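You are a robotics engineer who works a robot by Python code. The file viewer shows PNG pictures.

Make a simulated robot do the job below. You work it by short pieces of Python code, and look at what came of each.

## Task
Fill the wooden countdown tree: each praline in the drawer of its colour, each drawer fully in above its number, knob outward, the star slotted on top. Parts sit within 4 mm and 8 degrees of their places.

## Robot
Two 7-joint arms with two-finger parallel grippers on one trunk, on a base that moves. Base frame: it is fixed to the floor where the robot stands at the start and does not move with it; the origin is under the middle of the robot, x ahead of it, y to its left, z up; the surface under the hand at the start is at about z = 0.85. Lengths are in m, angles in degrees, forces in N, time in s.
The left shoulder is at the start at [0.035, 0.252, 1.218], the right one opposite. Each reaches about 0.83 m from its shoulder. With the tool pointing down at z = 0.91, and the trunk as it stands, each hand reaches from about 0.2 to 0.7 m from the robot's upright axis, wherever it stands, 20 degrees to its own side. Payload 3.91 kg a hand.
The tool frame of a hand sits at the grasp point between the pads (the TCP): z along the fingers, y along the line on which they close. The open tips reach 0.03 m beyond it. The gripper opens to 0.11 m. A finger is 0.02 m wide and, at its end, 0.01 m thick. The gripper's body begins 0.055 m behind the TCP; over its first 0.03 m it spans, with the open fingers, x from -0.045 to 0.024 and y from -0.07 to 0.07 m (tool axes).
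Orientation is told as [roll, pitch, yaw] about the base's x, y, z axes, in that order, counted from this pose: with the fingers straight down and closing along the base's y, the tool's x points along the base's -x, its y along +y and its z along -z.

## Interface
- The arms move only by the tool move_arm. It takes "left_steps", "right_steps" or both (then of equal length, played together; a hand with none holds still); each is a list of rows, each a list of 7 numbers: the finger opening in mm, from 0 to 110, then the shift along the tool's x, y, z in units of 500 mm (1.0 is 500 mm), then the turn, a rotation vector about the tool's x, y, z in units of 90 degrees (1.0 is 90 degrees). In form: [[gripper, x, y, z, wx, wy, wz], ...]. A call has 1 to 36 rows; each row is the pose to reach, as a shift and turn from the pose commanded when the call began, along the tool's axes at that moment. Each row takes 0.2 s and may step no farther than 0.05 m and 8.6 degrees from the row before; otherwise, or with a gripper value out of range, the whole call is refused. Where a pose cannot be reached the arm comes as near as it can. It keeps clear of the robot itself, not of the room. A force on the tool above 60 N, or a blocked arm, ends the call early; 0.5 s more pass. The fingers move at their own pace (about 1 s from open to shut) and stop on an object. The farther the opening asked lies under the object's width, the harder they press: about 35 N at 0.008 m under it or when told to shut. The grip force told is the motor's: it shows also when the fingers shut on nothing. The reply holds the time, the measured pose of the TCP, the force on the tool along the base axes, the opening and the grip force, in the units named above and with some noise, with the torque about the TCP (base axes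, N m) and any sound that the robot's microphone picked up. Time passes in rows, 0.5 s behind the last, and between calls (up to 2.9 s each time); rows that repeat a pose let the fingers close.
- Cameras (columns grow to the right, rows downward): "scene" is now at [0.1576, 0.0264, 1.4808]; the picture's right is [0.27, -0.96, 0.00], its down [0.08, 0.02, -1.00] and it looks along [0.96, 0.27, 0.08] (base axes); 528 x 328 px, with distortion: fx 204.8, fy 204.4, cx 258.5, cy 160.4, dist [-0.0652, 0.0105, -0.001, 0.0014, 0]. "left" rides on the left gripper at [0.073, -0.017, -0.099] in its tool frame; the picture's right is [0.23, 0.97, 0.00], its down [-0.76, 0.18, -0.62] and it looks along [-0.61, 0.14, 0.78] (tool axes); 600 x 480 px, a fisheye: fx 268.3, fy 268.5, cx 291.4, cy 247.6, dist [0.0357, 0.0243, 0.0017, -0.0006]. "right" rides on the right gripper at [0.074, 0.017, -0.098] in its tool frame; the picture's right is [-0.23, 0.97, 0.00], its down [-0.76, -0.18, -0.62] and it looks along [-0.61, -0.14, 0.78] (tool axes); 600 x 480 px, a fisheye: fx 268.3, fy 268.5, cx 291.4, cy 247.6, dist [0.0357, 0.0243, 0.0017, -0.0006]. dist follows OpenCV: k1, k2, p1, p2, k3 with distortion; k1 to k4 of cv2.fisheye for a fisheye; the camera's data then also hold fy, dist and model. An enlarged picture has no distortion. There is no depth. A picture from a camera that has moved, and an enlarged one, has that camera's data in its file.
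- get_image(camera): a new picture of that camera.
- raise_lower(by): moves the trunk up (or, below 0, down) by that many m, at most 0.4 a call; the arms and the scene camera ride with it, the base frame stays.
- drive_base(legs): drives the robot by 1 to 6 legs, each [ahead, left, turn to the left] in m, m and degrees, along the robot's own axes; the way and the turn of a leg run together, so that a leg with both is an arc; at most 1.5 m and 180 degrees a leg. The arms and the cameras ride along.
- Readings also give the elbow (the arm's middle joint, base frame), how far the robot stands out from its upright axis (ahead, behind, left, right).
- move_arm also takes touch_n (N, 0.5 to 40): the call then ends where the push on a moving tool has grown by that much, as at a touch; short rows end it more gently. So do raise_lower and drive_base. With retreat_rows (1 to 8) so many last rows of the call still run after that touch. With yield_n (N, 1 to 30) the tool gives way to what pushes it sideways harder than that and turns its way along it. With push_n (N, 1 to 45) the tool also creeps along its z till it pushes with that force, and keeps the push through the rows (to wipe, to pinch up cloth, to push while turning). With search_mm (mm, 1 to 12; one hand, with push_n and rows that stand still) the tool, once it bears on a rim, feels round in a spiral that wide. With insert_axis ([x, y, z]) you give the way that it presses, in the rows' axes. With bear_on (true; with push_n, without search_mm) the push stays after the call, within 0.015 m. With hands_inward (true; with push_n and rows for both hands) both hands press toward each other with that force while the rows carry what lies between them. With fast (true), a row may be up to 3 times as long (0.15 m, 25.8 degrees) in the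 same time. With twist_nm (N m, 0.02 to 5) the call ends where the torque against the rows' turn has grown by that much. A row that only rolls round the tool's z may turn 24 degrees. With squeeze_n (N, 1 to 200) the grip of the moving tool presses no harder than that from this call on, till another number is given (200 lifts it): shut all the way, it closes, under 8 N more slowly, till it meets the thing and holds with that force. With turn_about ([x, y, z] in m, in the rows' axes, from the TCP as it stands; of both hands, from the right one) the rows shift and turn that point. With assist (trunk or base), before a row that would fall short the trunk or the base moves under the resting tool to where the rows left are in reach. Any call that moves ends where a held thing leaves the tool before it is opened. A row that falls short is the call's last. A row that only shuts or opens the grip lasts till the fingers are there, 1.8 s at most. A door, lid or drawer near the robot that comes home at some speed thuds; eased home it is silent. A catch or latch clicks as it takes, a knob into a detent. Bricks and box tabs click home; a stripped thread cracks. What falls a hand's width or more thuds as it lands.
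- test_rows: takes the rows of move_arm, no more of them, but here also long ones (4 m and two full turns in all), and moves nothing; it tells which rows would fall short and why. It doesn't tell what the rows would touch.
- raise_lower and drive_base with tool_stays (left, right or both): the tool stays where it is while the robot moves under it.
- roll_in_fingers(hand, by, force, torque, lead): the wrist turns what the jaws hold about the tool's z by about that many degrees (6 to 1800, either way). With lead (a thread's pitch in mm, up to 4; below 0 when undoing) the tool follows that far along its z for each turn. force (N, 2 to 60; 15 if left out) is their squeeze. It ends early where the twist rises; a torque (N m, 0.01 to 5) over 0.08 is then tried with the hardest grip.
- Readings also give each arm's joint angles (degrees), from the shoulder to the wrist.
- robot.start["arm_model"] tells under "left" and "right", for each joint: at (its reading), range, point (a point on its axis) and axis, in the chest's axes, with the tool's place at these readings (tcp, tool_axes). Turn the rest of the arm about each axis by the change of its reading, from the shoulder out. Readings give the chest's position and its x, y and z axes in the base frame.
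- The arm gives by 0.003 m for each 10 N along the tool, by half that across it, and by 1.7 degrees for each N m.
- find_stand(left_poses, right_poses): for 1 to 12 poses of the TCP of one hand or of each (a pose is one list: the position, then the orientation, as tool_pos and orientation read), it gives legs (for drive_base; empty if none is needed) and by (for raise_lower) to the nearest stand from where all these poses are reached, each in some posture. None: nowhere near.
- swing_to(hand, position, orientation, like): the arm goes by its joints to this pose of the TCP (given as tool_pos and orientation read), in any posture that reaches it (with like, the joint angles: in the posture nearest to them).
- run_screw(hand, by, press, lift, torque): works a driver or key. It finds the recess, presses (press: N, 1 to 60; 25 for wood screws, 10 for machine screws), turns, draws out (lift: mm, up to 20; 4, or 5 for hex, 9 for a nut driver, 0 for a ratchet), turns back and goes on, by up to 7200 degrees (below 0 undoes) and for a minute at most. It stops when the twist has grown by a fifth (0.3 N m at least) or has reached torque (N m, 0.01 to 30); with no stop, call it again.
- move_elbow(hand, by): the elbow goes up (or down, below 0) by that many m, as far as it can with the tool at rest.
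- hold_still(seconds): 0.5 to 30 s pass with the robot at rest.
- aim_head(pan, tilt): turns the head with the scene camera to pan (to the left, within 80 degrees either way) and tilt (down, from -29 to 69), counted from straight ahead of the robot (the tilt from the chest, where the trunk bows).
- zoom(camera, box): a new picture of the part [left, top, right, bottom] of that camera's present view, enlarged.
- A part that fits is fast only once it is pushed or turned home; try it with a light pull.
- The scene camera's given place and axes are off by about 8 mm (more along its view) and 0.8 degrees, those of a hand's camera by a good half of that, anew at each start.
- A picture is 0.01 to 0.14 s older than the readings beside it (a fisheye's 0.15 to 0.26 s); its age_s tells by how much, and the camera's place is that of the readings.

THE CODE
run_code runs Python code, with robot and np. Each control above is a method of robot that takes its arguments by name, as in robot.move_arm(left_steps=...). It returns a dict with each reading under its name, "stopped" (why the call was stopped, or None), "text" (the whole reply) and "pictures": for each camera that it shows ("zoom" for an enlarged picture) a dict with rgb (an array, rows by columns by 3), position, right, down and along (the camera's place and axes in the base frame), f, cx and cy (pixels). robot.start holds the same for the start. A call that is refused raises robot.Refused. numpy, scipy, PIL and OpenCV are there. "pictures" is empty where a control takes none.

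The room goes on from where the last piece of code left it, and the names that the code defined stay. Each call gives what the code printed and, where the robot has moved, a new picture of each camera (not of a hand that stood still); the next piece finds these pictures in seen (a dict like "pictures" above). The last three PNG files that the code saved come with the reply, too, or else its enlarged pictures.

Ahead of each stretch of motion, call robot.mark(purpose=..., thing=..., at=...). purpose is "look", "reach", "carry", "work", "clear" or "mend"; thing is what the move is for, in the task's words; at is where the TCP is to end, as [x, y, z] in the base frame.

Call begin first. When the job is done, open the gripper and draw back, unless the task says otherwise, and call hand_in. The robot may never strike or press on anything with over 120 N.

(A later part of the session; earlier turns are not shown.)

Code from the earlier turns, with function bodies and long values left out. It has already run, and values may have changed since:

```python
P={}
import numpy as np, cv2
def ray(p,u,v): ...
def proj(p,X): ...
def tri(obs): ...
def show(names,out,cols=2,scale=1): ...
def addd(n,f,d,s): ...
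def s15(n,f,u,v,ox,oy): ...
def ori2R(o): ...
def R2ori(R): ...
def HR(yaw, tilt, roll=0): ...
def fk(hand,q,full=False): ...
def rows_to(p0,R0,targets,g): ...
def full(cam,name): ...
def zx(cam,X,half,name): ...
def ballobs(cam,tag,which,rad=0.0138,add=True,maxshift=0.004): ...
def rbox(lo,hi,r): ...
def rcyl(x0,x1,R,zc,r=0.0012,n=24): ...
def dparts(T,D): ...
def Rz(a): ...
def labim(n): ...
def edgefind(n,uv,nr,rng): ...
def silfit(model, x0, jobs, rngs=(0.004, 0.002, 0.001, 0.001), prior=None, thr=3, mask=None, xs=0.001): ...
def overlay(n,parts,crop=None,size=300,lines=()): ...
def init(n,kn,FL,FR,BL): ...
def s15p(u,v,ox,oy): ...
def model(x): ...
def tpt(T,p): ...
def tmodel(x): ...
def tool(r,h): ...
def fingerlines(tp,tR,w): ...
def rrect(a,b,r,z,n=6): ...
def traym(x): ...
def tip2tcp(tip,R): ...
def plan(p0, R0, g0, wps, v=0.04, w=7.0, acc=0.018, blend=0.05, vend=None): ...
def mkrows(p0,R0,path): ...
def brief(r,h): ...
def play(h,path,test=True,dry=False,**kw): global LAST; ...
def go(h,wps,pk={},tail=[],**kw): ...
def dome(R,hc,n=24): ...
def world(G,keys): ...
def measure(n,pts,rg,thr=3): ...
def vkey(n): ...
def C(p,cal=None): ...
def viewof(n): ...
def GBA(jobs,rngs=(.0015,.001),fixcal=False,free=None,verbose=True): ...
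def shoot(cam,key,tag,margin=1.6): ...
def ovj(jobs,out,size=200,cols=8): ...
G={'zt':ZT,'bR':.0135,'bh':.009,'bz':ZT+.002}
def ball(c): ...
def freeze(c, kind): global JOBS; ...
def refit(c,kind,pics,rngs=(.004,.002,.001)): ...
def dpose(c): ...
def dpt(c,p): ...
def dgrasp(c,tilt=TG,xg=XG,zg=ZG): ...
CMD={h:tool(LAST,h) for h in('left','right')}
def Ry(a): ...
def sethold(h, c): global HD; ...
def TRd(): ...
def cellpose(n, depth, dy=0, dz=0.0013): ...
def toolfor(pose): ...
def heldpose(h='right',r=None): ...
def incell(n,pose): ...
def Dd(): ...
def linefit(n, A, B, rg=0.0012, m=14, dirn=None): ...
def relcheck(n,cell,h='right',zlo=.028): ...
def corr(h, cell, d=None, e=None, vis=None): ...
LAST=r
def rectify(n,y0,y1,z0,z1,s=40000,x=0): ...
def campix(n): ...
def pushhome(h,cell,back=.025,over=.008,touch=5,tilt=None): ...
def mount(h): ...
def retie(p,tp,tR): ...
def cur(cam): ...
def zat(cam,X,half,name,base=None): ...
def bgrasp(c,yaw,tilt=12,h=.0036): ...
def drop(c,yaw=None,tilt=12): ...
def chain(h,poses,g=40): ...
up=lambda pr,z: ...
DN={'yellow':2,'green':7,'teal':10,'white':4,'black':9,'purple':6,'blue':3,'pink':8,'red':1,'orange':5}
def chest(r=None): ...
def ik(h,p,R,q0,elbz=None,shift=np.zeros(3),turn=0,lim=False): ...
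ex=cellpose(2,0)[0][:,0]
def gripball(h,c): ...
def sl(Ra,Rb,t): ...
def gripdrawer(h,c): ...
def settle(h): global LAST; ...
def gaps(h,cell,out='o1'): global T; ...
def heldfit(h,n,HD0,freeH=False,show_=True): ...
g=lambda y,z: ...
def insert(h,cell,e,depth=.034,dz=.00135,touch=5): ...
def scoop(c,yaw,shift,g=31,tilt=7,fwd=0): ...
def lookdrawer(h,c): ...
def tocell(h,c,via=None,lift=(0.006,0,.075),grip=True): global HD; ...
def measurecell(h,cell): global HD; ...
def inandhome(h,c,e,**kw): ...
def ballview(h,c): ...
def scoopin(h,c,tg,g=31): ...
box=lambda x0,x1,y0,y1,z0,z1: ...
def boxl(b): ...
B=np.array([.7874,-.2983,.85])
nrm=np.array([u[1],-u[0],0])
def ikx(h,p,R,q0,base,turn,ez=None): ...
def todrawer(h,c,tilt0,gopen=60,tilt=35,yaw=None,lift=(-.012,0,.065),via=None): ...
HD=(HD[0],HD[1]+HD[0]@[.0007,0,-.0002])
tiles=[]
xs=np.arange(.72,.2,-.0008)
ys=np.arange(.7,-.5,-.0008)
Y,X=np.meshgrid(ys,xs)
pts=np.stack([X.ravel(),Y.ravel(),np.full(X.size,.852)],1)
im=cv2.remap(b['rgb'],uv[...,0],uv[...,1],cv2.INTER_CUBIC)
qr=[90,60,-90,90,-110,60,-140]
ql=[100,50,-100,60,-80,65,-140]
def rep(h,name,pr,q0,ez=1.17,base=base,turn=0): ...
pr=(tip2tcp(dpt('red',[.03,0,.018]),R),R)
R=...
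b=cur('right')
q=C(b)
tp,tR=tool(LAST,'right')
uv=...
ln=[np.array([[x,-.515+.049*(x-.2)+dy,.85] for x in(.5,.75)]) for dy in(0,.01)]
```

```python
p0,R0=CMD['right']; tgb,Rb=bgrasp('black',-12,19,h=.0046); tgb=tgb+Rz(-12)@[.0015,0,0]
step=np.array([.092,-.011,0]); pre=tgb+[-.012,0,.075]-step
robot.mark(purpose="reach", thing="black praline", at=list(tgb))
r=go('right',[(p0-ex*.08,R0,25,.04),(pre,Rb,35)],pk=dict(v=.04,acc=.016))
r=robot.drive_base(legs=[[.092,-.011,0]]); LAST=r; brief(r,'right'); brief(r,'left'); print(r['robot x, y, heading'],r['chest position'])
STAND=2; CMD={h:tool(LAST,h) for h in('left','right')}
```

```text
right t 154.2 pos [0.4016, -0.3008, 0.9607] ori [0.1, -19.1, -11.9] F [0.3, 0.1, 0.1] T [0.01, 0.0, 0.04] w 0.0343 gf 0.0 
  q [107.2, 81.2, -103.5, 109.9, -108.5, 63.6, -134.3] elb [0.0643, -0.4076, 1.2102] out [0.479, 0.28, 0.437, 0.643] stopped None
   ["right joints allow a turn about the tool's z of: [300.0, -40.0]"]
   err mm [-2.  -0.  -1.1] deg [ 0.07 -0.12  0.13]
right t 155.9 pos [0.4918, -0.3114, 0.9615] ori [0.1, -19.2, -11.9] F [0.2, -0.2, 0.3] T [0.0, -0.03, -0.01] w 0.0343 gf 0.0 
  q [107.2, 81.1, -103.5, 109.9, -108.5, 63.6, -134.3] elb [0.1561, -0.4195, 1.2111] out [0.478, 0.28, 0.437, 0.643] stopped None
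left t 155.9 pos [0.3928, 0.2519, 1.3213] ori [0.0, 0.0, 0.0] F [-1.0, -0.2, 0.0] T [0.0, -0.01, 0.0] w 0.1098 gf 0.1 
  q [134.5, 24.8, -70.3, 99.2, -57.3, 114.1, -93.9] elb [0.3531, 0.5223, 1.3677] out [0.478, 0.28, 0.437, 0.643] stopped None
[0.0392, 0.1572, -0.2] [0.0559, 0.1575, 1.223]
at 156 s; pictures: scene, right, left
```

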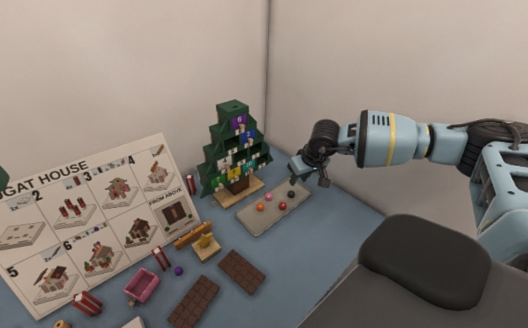

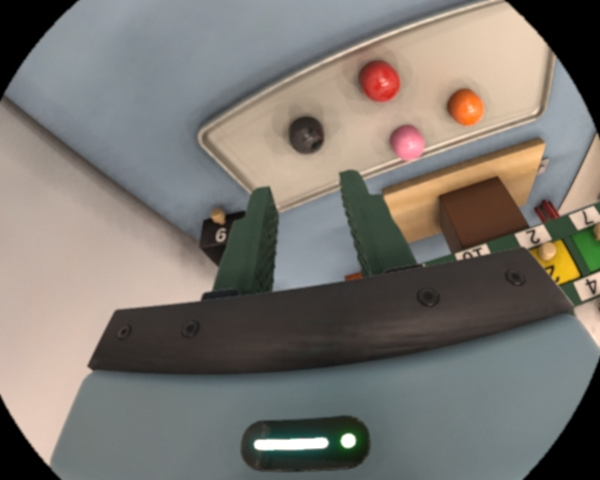

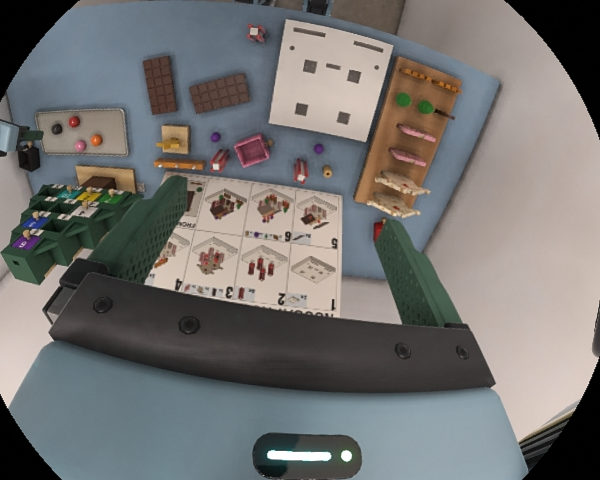

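```python
new=[(shoot('right',k,'r20'),k) for k in ['b:black','b:red','b:pink','b:orange']]+[(shoot('scene',k,'s20'),k) for k in ['b:red','b:pink','b:orange','d:pink','t:L9','t:L1','t:L8','t:L5']]+[(shoot('left',k,'l20'),k) for k in ['b:red','b:pink','d:pink','d:black']]
ovj(new,'o1',size=200,cols=8)
zx('right',[.8,-.33,.86],40,'or3'); show(['or3'],'o2')
```

```text
at 156 s; pictures: o1.png, o2.png
```

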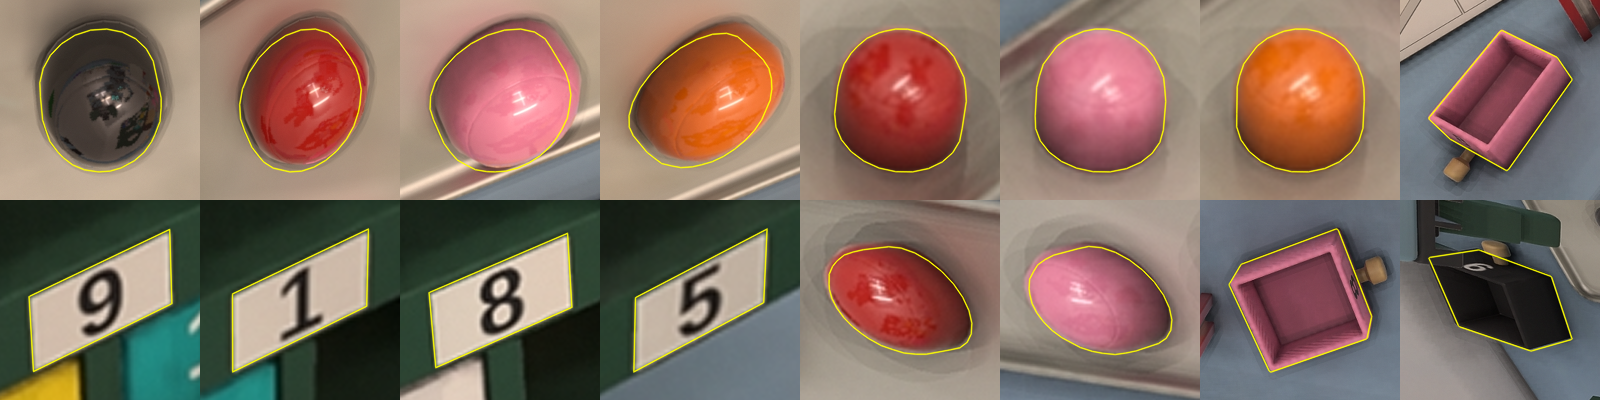

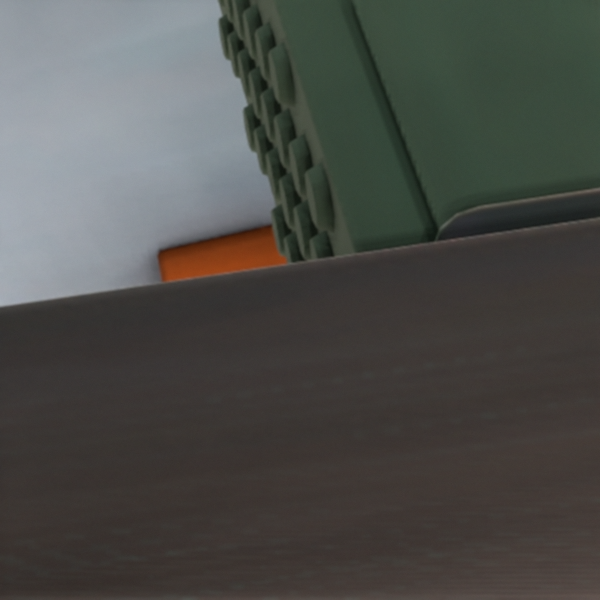

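```python
tgb=tgb+[0,0,.0004]
robot.mark(purpose="reach", thing="black praline", at=list(tgb))
r=go('right',[(tgb,Rb,35)],pk=dict(v=.03,acc=.013,vend=.002))
ballview('right','black')
G['dxblackd'],G['dyblackd'],G['dablackd']=G['dxblack'],G['dyblack']+.004,G['dablack']
dr=drop('blackd',-25,24); gr=dgrasp('black',37)
print(chain('right',[up((tgb,Rb),.06),up(dr,.03),dr,gr,(gr[0]+[-.03,.02,.07],gr[1]),toolfor(cellpose(9,-.06))]))
```

```text
right t 157.4 pos [0.5092, -0.3122, 0.8881] ori [-0.1, -19.0, -11.9] F [-0.1, 0.5, -1.1] T [0.02, -0.04, 0.01] w 0.0343 gf 0.0 
  q [98.6, 74.8, -106.1, 101.8, -113.0, 53.4, -131.5] elb [0.1864, -0.4095, 1.1924] out [0.496, 0.28, 0.436, 0.633] stopped None
   ["right joints allow a turn about the tool's z of: [300.0, -40.0]"]
   err mm [ 1.6 -0.4  0.9] deg [-0.09  0.02  0.07]
tip over floor [ 3.5318 -0.8884  5.933 ]
every row is in reach
at 157 s; pictures: scene, right, o1.png
```

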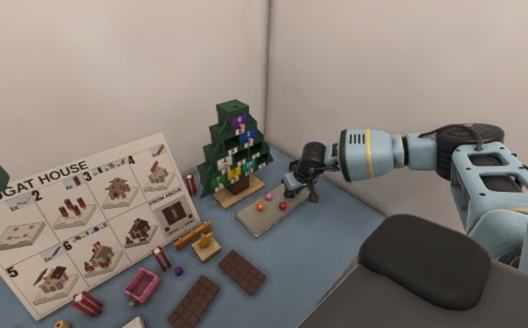

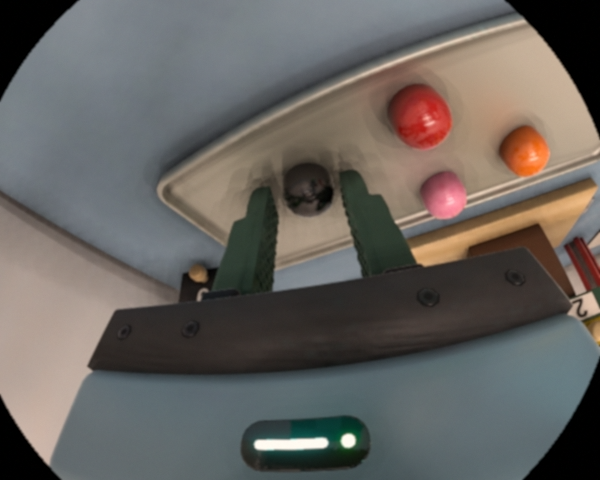

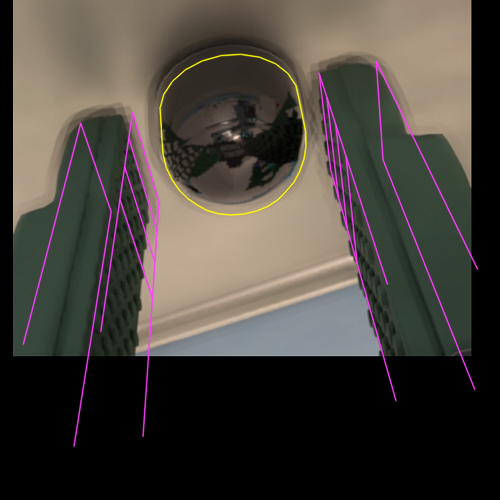

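```python
p0,R0=CMD['right']; p1=p0+Rz(-12)@[-.003,0,-.0012]
r=play('right',[(p1,R0,35),(p1+[0,0,-.0001],R0,35),(p1+[0,0,-.0001],R0,22)],squeeze_n=10)
assert .0245<r['right_grip_width']<.028 and r['right_grasp_force']>3
ballview('right','black'); freeze('black','b')
```

```text
right t 159.0 pos [0.5053, -0.313, 0.8853] ori [-0.1, -19.0, -11.9] F [0.0, -0.7, 0.7] T [-0.01, 0.0, -0.05] w 0.0262 gf 8.3 
  q [98.3, 75.2, -106.2, 102.4, -113.6, 53.1, -131.1] elb [0.1846, -0.4076, 1.1942] out [0.492, 0.28, 0.436, 0.634] stopped None
   ["right joints allow a turn about the tool's z of: [300.0, -40.0]"]
   err mm [ 0.6 -1.9 -0.6] deg [-0.09  0.02  0.07]
tip over floor [-0.3682 -1.6884  3.133 ]
at 159 s; pictures: scene, right, o1.png
```

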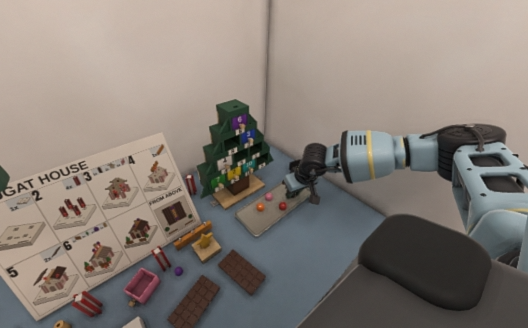

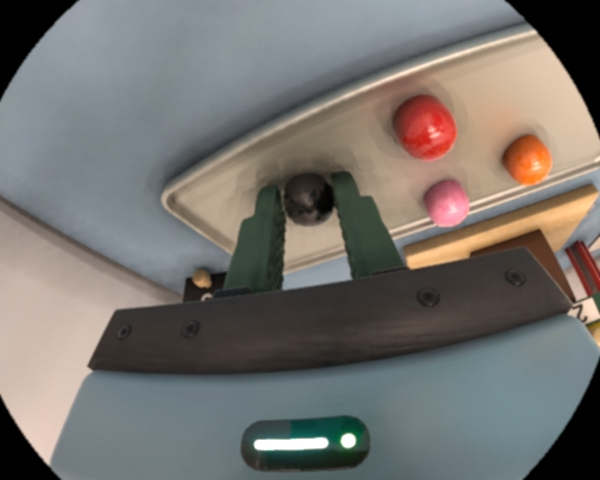

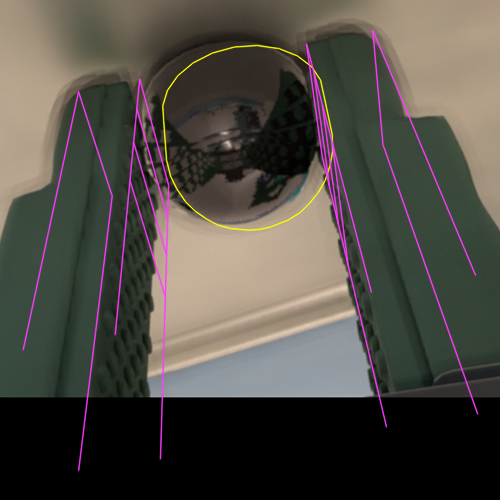

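```python
p0,R0=CMD['right']; tg,Rr=drop('blackd',-25,22); tg=tg+[0,.001,0]
robot.mark(purpose="carry", thing="black praline", at=list(tg))
r=go('right',[(p0+[.005,-.012,.06],R0,22,.035),(tg+[-.008,.012,.022],Rr,22,.025),(tg,Rr,22)],pk=dict(v=.032,acc=.013,vend=.002))
tp,tR=tool(LAST,'right'); print('tip in drawer frame',dpose('black')[0].T@(tp+.03*tR[:,2]-dpose('black')[1])*1000)
lookdrawer('right','black')
```

```text
right t 161.2 pos [0.5909, -0.4259, 0.9186] ori [-0.2, -22.1, -24.9] F [0.0, -0.1, -0.3] T [-0.01, 0.02, 0.03] w 0.0261 gf 9.0 
  q [100.4, 66.6, -102.8, 71.5, -100.0, 52.8, -144.0] elb [0.2314, -0.3899, 1.1913] out [0.579, 0.28, 0.436, 0.634] stopped None
   ["right joints allow a turn about the tool's z of: [310.0, -20.0]"]
   err mm [ 0.5 -0.7 -0.5] deg [-0.21 -0.01  0.02]
tip in drawer frame [29.025   4.2177 40.7534]
at 161 s; pictures: scene, right, o1.png
```

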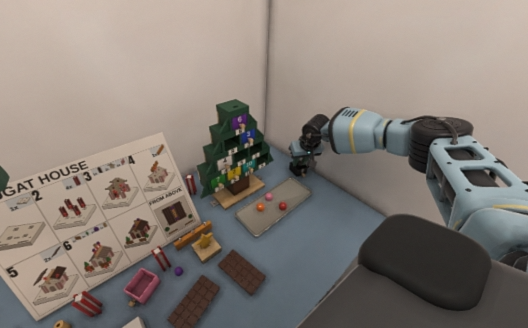

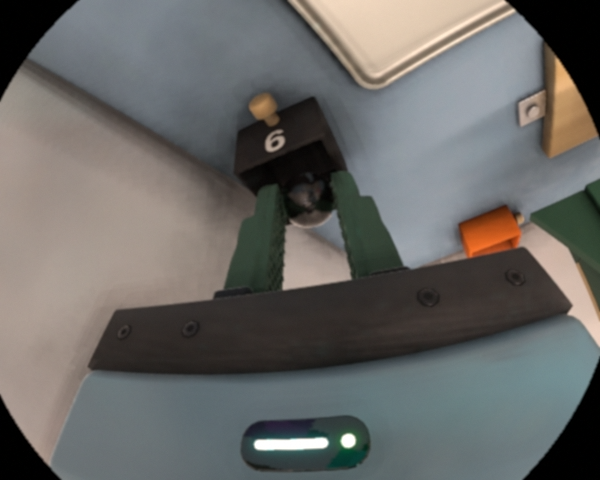

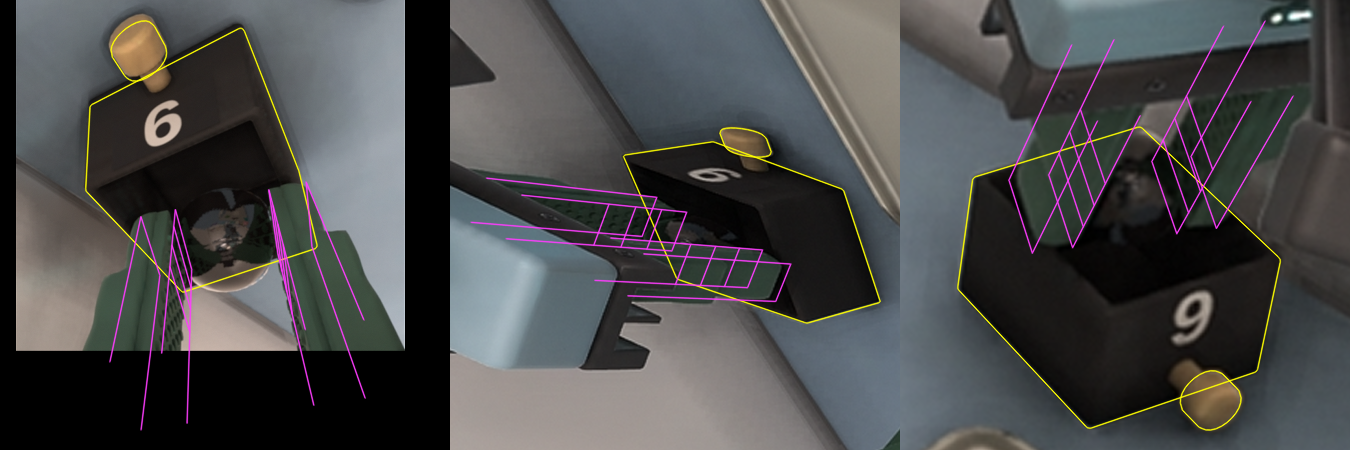

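```python
r=play('right',[(tg,Rr,60)])
G['dxorange'],G['dyorange'],G['daorange']=*(B+nrm*.0248)[:2],(87.3-180)/1000
no=shoot('right','d:orange','r21',1.6)
g2,Rg=dgrasp('black',37)
Rm=HR(G['dablack']*1000,30); mid=tip2tcp(dpt('black',[.018,.0005,.0425]),Rm)
robot.mark(purpose="reach", thing="black drawer", at=list(g2))
r=go('right',[(mid,Rm,60,.006),(g2,Rg,60)],pk=dict(v=.02,w=6,acc=.012,vend=.003))
lookdrawer('right','black')
W=world(G,['d:orange','k:orange']); show([overlay(no,list(W.values()),1.3,600)],'o2')
```

```text
right t 162.0 pos [0.591, -0.4258, 0.9184] ori [-0.2, -22.1, -24.9] F [-0.1, 0.6, 1.0] T [-0.06, 0.0, -0.01] w 0.0602 gf 0.1 
  q [100.4, 66.6, -102.8, 71.6, -100.0, 52.8, -144.0] elb [0.2314, -0.3899, 1.1913] out [0.586, 0.28, 0.436, 0.634] stopped None
   ["right joints allow a turn about the tool's z of: [310.0, -20.0]"]
   err mm [ 0.6 -0.6 -0.7] deg [-0.21 -0.01  0.02]
right t 163.6 pos [0.5639, -0.4284, 0.8904] ori [-0.1, -36.6, -11.4] F [0.0, -0.6, -0.6] T [0.0, -0.03, 0.04] w 0.0602 gf 0.1 
  q [93.0, 76.1, -103.6, 83.1, -113.4, 29.6, -144.3] elb [0.179, -0.4123, 1.1824] out [0.558, 0.28, 0.436, 0.65] stopped None
   ["right joints allow a turn about the tool's z of: [320.0, -30.0]"]
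   err mm [-0.  -0.9  0.4] deg [0.   0.41 0.05]
at 164 s; pictures: scene, right, o1.png, o2.png
```

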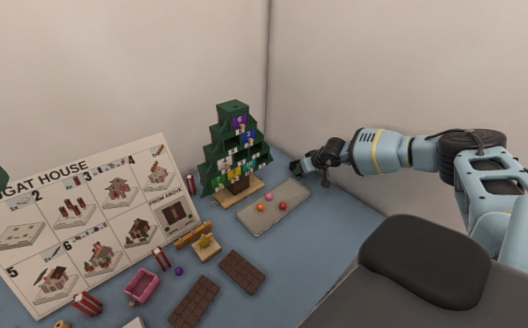

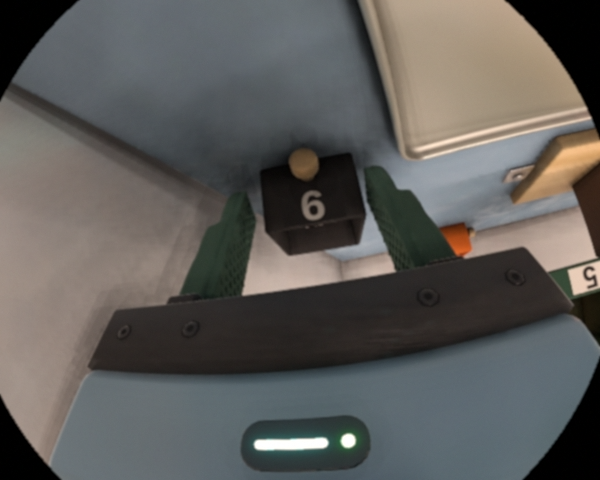

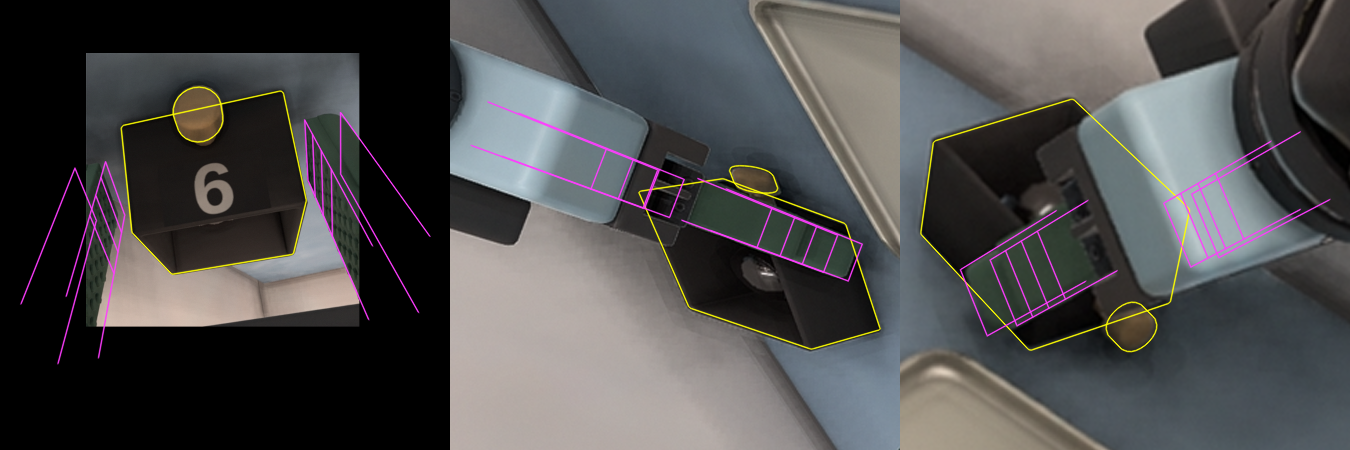

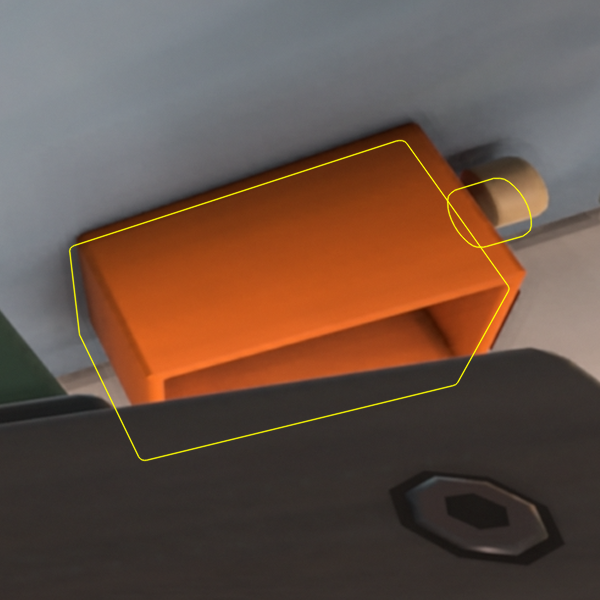

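```python
gripdrawer('right','black')
no2=shoot('right','d:orange','r22',1.6)
e=tocell('right','black',lift=(-0.035,0.018,.075),grip=False)
refit('orange','d',[no,no2,'or1'],rngs=(.004,.002,.001))
W=world(G,['d:orange','k:orange']); show([overlay(n,list(W.values()),1.3,450) for n in (no,no2,'or1','or3')],'o2',cols=4)
```

```text
right t 164.9 pos [0.5639, -0.428, 0.8902] ori [-0.3, -36.8, -11.4] F [1.0, 0.0, -0.5] T [-0.01, -0.01, -0.01] w 0.0492 gf 20.8 
  q [92.8, 76.1, -103.5, 83.4, -114.4, 29.4, -143.3] elb [0.179, -0.4123, 1.1824] out [0.557, 0.28, 0.436, 0.65] stopped None
   ["right joints allow a turn about the tool's z of: [320.0, -30.0]"]
   err mm [-0.  -0.5  0.2] deg [-0.2   0.24 -0.07]
drawer in tool [0.0177 0.0007 0.0369] off-square deg [ 0.0721 -0.2402]
right t 168.0 pos [0.5574, -0.1851, 1.0481] ori [-0.2, -36.6, 2.9] F [0.2, -0.4, -0.9] T [-0.03, 0.03, 0.01] w 0.0492 gf 20.5 
  q [109.1, 70.0, -95.4, 118.2, -119.7, 62.4, -126.7] elb [0.2184, -0.3983, 1.2189] out [0.545, 0.28, 0.436, 0.624] stopped None
   ["right joints allow a turn about the tool's z of: [300.0, -50.0]"]
   err mm [ 1.4 -2.   0.3] deg [-0.17  0.19 -0.12]
settled right [0.5574, -0.1852, 1.0479] [-0.2, -36.6, 2.9] [-0.1, -0.9, -0.6] err [ 1.4 -2.1  0.1]
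held fit: shift mm [-1.8  -0.75  1.38] turn deg [ 0.11 -0.04  0.72] dH -0.0 med 0.11
drawer {'L': 0.05, 'R': -0.05, 'top': -0.02} labels {'ly': -0.6, 'lz': nan, 'ry': -0.99, 'rz': nan}
model (array([-4.68, -2.38,  1.29]), array([-0.05,  0.17,  0.61]))
orange moved by [-5.5  2.3  2.4] -> [ 0.8067 -0.2972 -0.0903] med 0.35
at 168 s; pictures: scene, right, o1.png, o2.png
```

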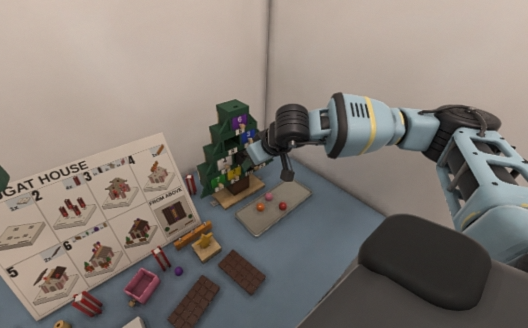

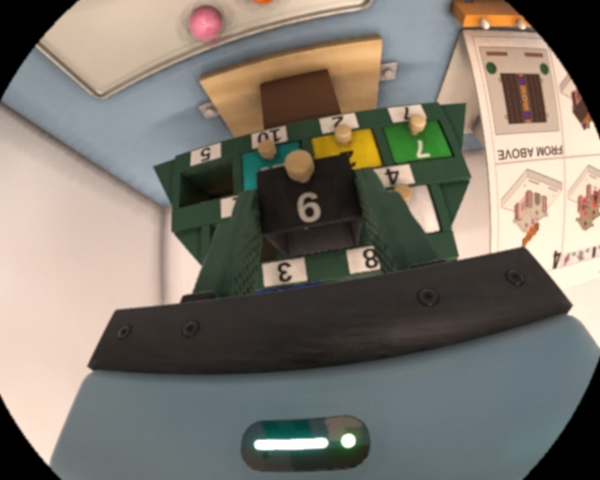

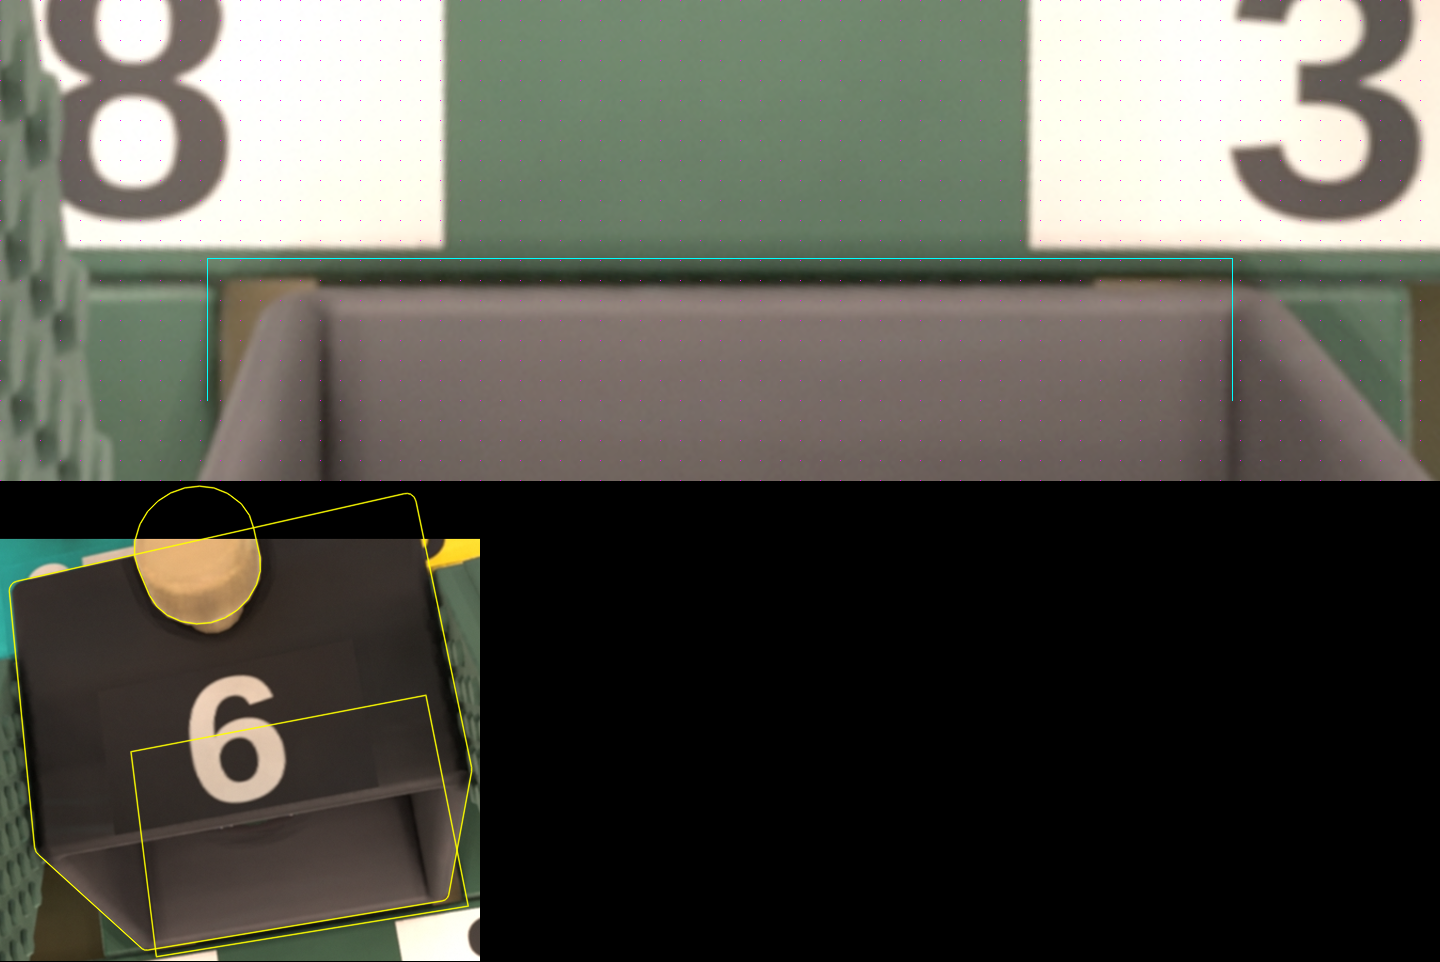

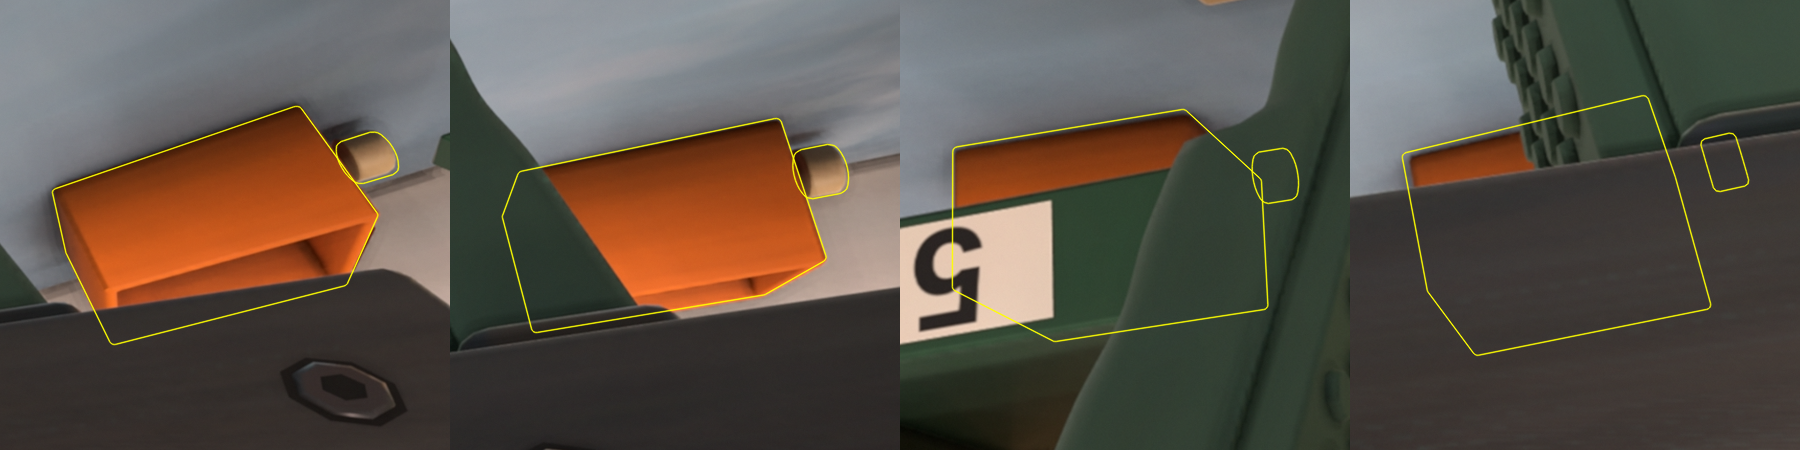

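```python
e['lz']=e['rz']=-.0013; HD=(HD[0],HD[1]+HD[0]@[.0004,0,-.0001])
r=inandhome('right','black',e)
```

```text
seen dy,dz,yaw [0.8 1.3 0. ]
total offset at rear [ 1.12 -1.57  1.18] [-0.17  0.19 -0.12]
right t 170.0 pos [0.561, -0.1817, 1.0468] ori [0.0, -37.0, 2.3] F [0.0, 0.1, 0.5] T [-0.01, -0.04, -0.02] w 0.0492 gf 20.8 
  q [108.5, 69.3, -95.2, 117.9, -120.6, 62.3, -125.5] elb [0.2193, -0.3954, 1.2187] out [0.548, 0.28, 0.437, 0.622] stopped stopped in row 5 (right hand): the force on the tool changed by as much as was asked; the commanded pose now lies on the row's line, as far along as the tool got
   ["right joints allow a turn about the tool's z of: [300.0, -50.0]", "stopped in row 5 (right hand): the force on the tool changed by as much as was asked; the commanded pose now lies on the row's line, as far along as the tool got"]
   err mm [-33.   -2.7   0.3] deg [-0.05 -0.04  0.01]
(array([-0.24,  0.5 ,  0.54]), array([ 0.11, -0.24,  0.13]))
Traceback (most recent call last):
  File "code91", line 2, in <module>
    r=inandhome('right','black',e)
  File "code61", line 5, in inandhome
    assert not r['stopped'] and incell(cell,heldpose(h))[0][0]>30
           ^^^^^^^^^^^^^^^^^^^^^^^^^^^^^^^^^^^^^^^^^^^^^^^^^^^^^^
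AssertionError
at 170 s; pictures: scene, right
```

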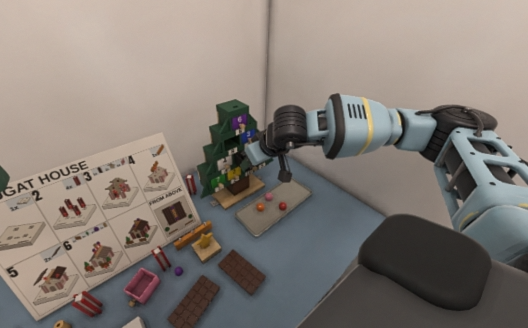

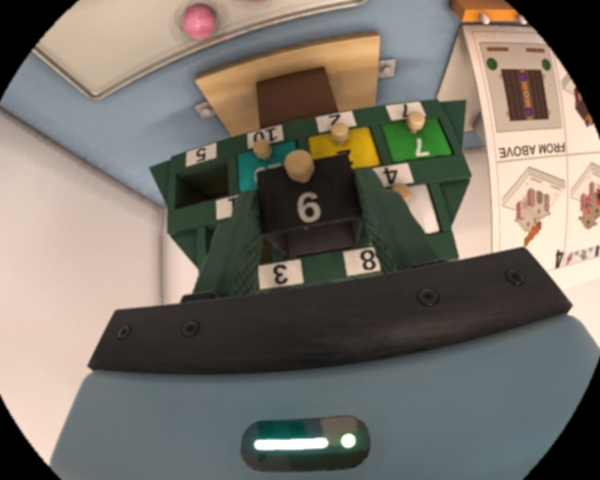

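```python
settle('right'); d,e=gaps('right',9)
```

```text
settled right [0.561, -0.1817, 1.0468] [0.0, -37.0, 2.3] [1.0, -0.3, 0.8] err [0. 0. 0.]
drawer {'L': 0.07, 'R': -0.17, 'top': -0.04} labels {'ly': -0.18, 'lz': -0.24, 'ry': -0.45, 'rz': -0.24}
model (array([-0.24,  0.5 ,  0.54]), array([ 0.11, -0.24,  0.13]))
at 170 s; pictures: scene, o1.png
```

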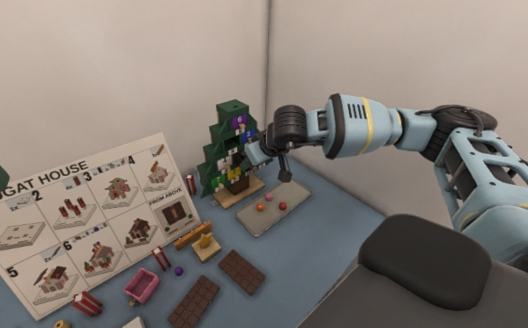

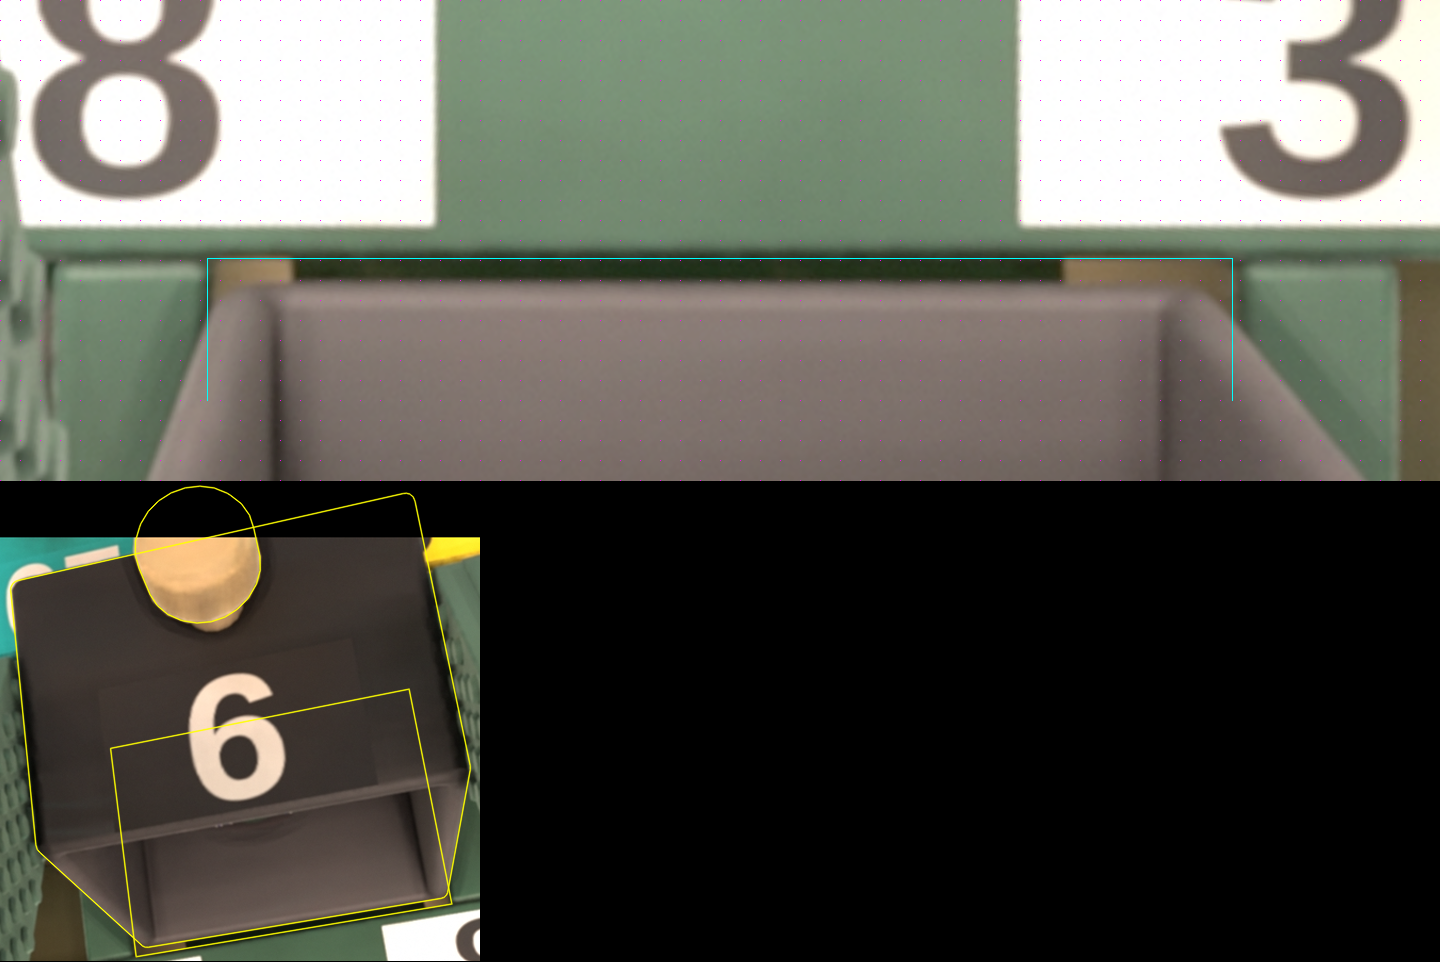

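```python
def nudgein(h,c,dy,dz,depth=.034):
    cell=DN[c]; Rt=cellpose(cell,0)[0]; p0,R0=CMD[h]; o=Rt@[0,dy,dz]; d0=incell(cell,heldpose(h))[0][0]/1000
    path=[(p0+o+Rt@[-.001,0,0],R0,42),(p0+o+Rt@[-.001,0,0.0001],R0,42)]+plan(p0+o+Rt@[-.001,0,0],R0,42,[(p0+o+Rt@[depth-d0,0,0],R0,42)],v=.005,acc=.003,vend=.003)
    robot.mark(purpose="work", thing=c+" drawer", at=list(path[-1][0]))
    r=play(h,path,touch_n=5); print(incell(cell,heldpose(h)))
    assert not r['stopped'] and incell(cell,heldpose(h))[0][0]>30
    return pushhome(h,cell)
r=nudgein('right','black',-.0008,.00045)
```

```text
right t 171.9 pos [0.5607, -0.1821, 1.0466] ori [0.1, -36.9, 2.3] F [-0.7, 0.0, 0.6] T [-0.01, -0.02, 0.0] w 0.0492 gf 20.2 
  q [108.4, 69.4, -95.0, 117.8, -120.5, 62.3, -125.8] elb [0.2193, -0.3954, 1.2187] out [0.548, 0.28, 0.436, 0.622] stopped stopped in row 4 (right hand): the force on the tool changed by as much as was asked; the commanded pose now lies on the row's line, as far along as the tool got
   ["right joints allow a turn about the tool's z of: [300.0, -50.0]", "stopped in row 4 (right hand): the force on the tool changed by as much as was asked; the commanded pose now lies on the row's line, as far along as the tool got"]
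   err mm [-34.5  -1.3  -0.7] deg [0.08 0.1  0.06]
(array([-0.62,  0.24,  0.23]), array([ 0.19, -0.14,  0.19]))
Traceback (most recent call last):
  File "code93", line 8, in <module>
    r=nudgein('right','black',-.0008,.00045)
  File "code93", line 6, in nudgein
    assert not r['stopped'] and incell(cell,heldpose(h))[0][0]>30
           ^^^^^^^^^^^^^^^^^^^^^^^^^^^^^^^^^^^^^^^^^^^^^^^^^^^^^^
AssertionError
at 172 s; pictures: scene
```

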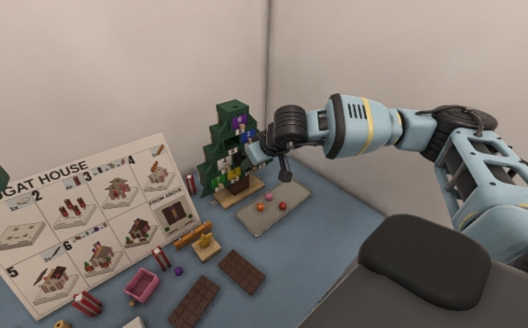

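```python
d,e=gaps('right',9)
```

```text
drawer {'L': 0.07, 'R': -0.18, 'top': -0.05} labels {'ly': -0.01, 'lz': -0.65, 'ry': -0.41, 'rz': -0.7}
model (array([-0.62,  0.24,  0.23]), array([ 0.19, -0.14,  0.19]))
at 172 s; pictures: o1.png
```

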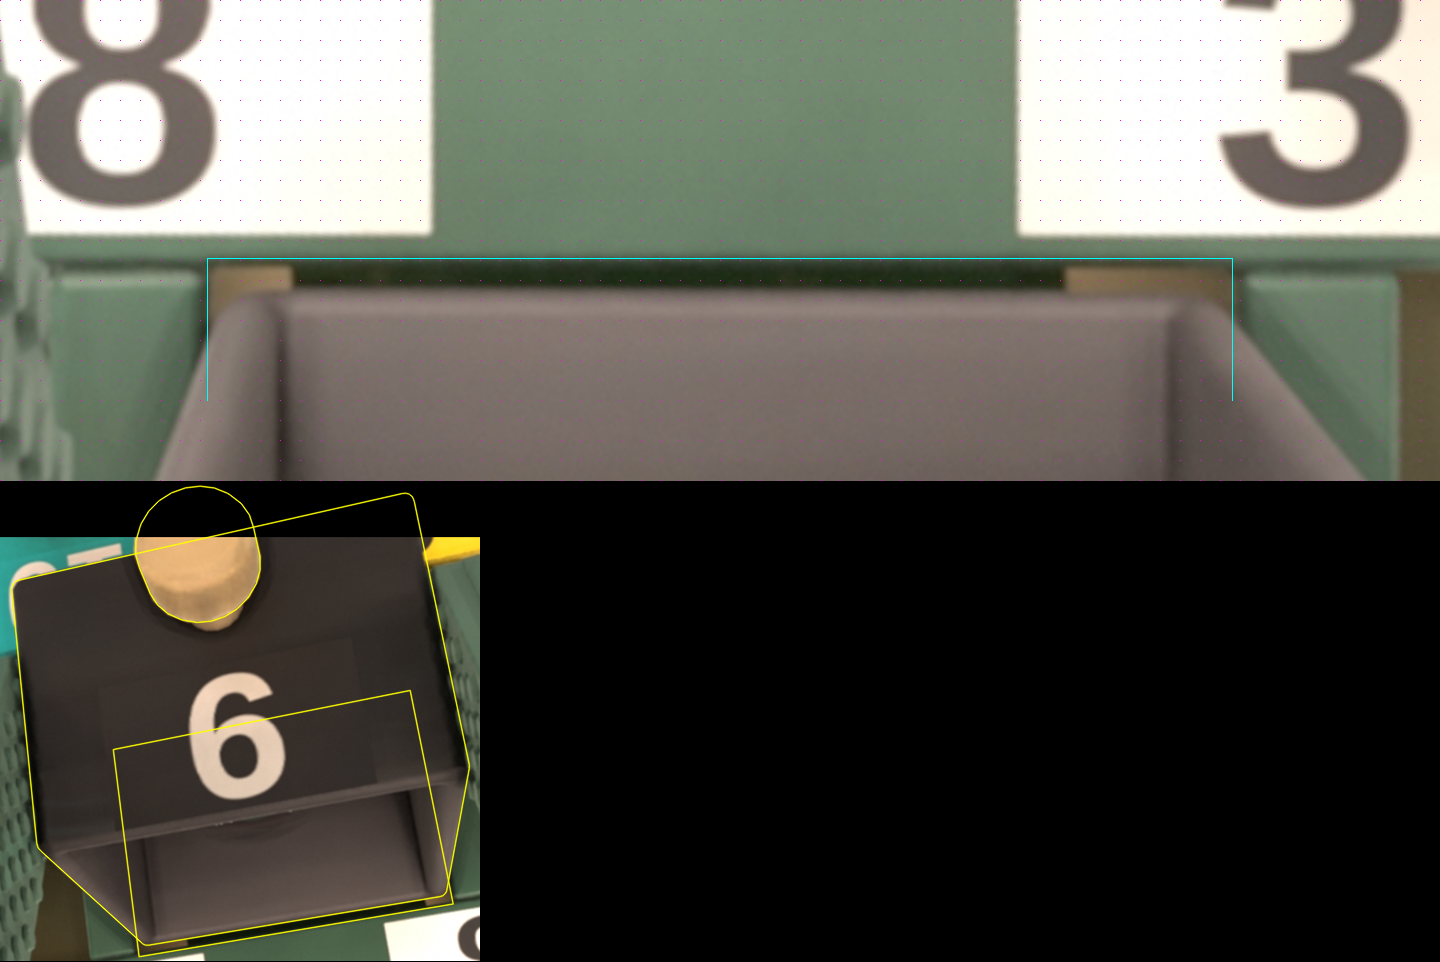

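```python
def sweepin(h,c,dy,dz,depth=.034):
    cell=DN[c]; Rt=cellpose(cell,0)[0]; p0,R0=CMD[h]; d0=incell(cell,heldpose(h))[0][0]/1000
    path=[(p0+Rt@[x,dy*t,dz*t],R0,42) for x,t in ((0,.7),(.0004,1.2),(.001,1.6),(.0022,1.7))]
    path+=plan(path[-1][0],R0,42,[(p0+Rt@[.012,dy*1.3,dz*1.3],R0,42),(p0+Rt@[depth-d0,dy,dz],R0,42)],v=.005,acc=.003,vend=.003)
    robot.mark(purpose="work", thing=c+" drawer", at=list(path[-1][0]))
    r=play(h,path,touch_n=7); print(incell(cell,heldpose(h)))
    assert not r['stopped'] and incell(cell,heldpose(h))[0][0]>30
    return pushhome(h,cell)
r=sweepin('right','black',-.0004,.0007)
```

```text
right t 174.7 pos [0.5963, -0.1813, 1.0484] ori [0.1, -36.7, 2.4] F [-0.9, 2.7, -2.2] T [-0.01, 0.06, 0.03] w 0.0492 gf 20.7 
  q [107.9, 64.6, -94.2, 110.0, -118.3, 61.1, -129.1] elb [0.2438, -0.3838, 1.2166] out [0.583, 0.28, 0.437, 0.609] stopped None
   ["right joints allow a turn about the tool's z of: [310.0, -40.0]"]
   err mm [ 1.  -0.6  1.1] deg [-0.01  0.2   0.1 ]
(array([34.84, -0.65,  1.8 ]), array([0.19, 0.06, 0.29]))
right t 178.1 pos [0.5701, -0.1814, 1.0455] ori [0.0, -36.7, 2.4] F [0.4, -0.3, -0.3] T [0.03, -0.01, -0.03] w 0.0247 gf 0.0 
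  q [107.3, 68.1, -94.0, 115.6, -120.0, 62.1, -126.9] elb [0.2269, -0.3886, 1.2166] out [0.557, 0.28, 0.436, 0.618] stopped None
   ["right joints allow a turn about the tool's z of: [310.0, -50.0]"]
   err mm [0.  0.6 1.2] deg [-0.09  0.2   0.04]
right t 180.4 pos [0.5997, -0.1784, 1.0436] ori [0.0, -36.7, 2.4] F [-0.4, 0.0, 0.1] T [-0.02, 0.04, 0.03] w 0.0247 gf 0.1 
  q [106.7, 63.8, -93.3, 108.9, -118.7, 61.0, -129.5] elb [0.2498, -0.3795, 1.212] out [0.587, 0.28, 0.436, 0.606] stopped stopped in row 9 (right hand): the force on the tool changed by as much as was asked; the commanded pose now lies on the row's line, as far along as the tool got
   ["right joints allow a turn about the tool's z of: [310.0, -40.0]", "stopped in row 9 (right hand): the force on the tool changed by as much as was asked; the commanded pose now lies on the row's line, as far along as the tool got"]
   err mm [-7.9  1.7 -0.7] deg [-0.09  0.2   0.04]
finger corner past the face by mm 0.16371782754428976
at 180 s; pictures: scene, right
```

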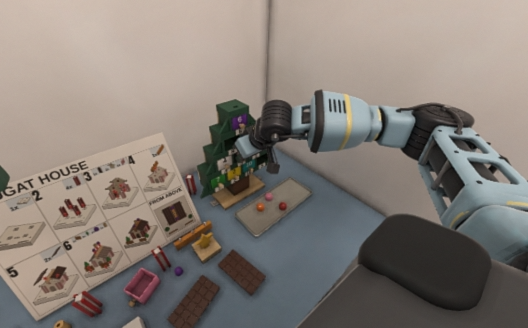

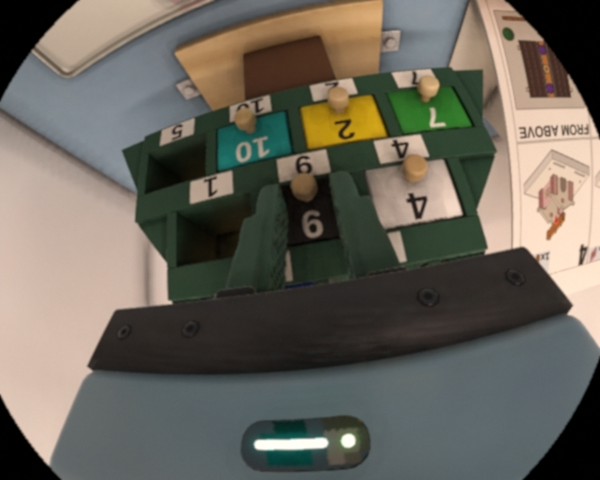

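```python
for nm,X in (('pA',[.5195,.302,.92]),('pB',[.527,.128,.92])):
    zx('scene',X,28,nm+'s'); zx('left',X,40,nm+'l')
sq=lambda c:[np.array([[c[0]+a*.011,c[1]+b*.011,.932] for a,b in((1,1),(1,-1),(-1,-1),(-1,1),(1,1))])]
show([overlay('pAs',[],lines=sq([.5195,.302])),overlay('pAl',[],lines=sq([.5195,.302])),overlay('pBs',[],lines=sq([.527,.128])),overlay('pBl',[],lines=sq([.527,.128]))],'o1')
```

```text
at 180 s; pictures: o1.png
```

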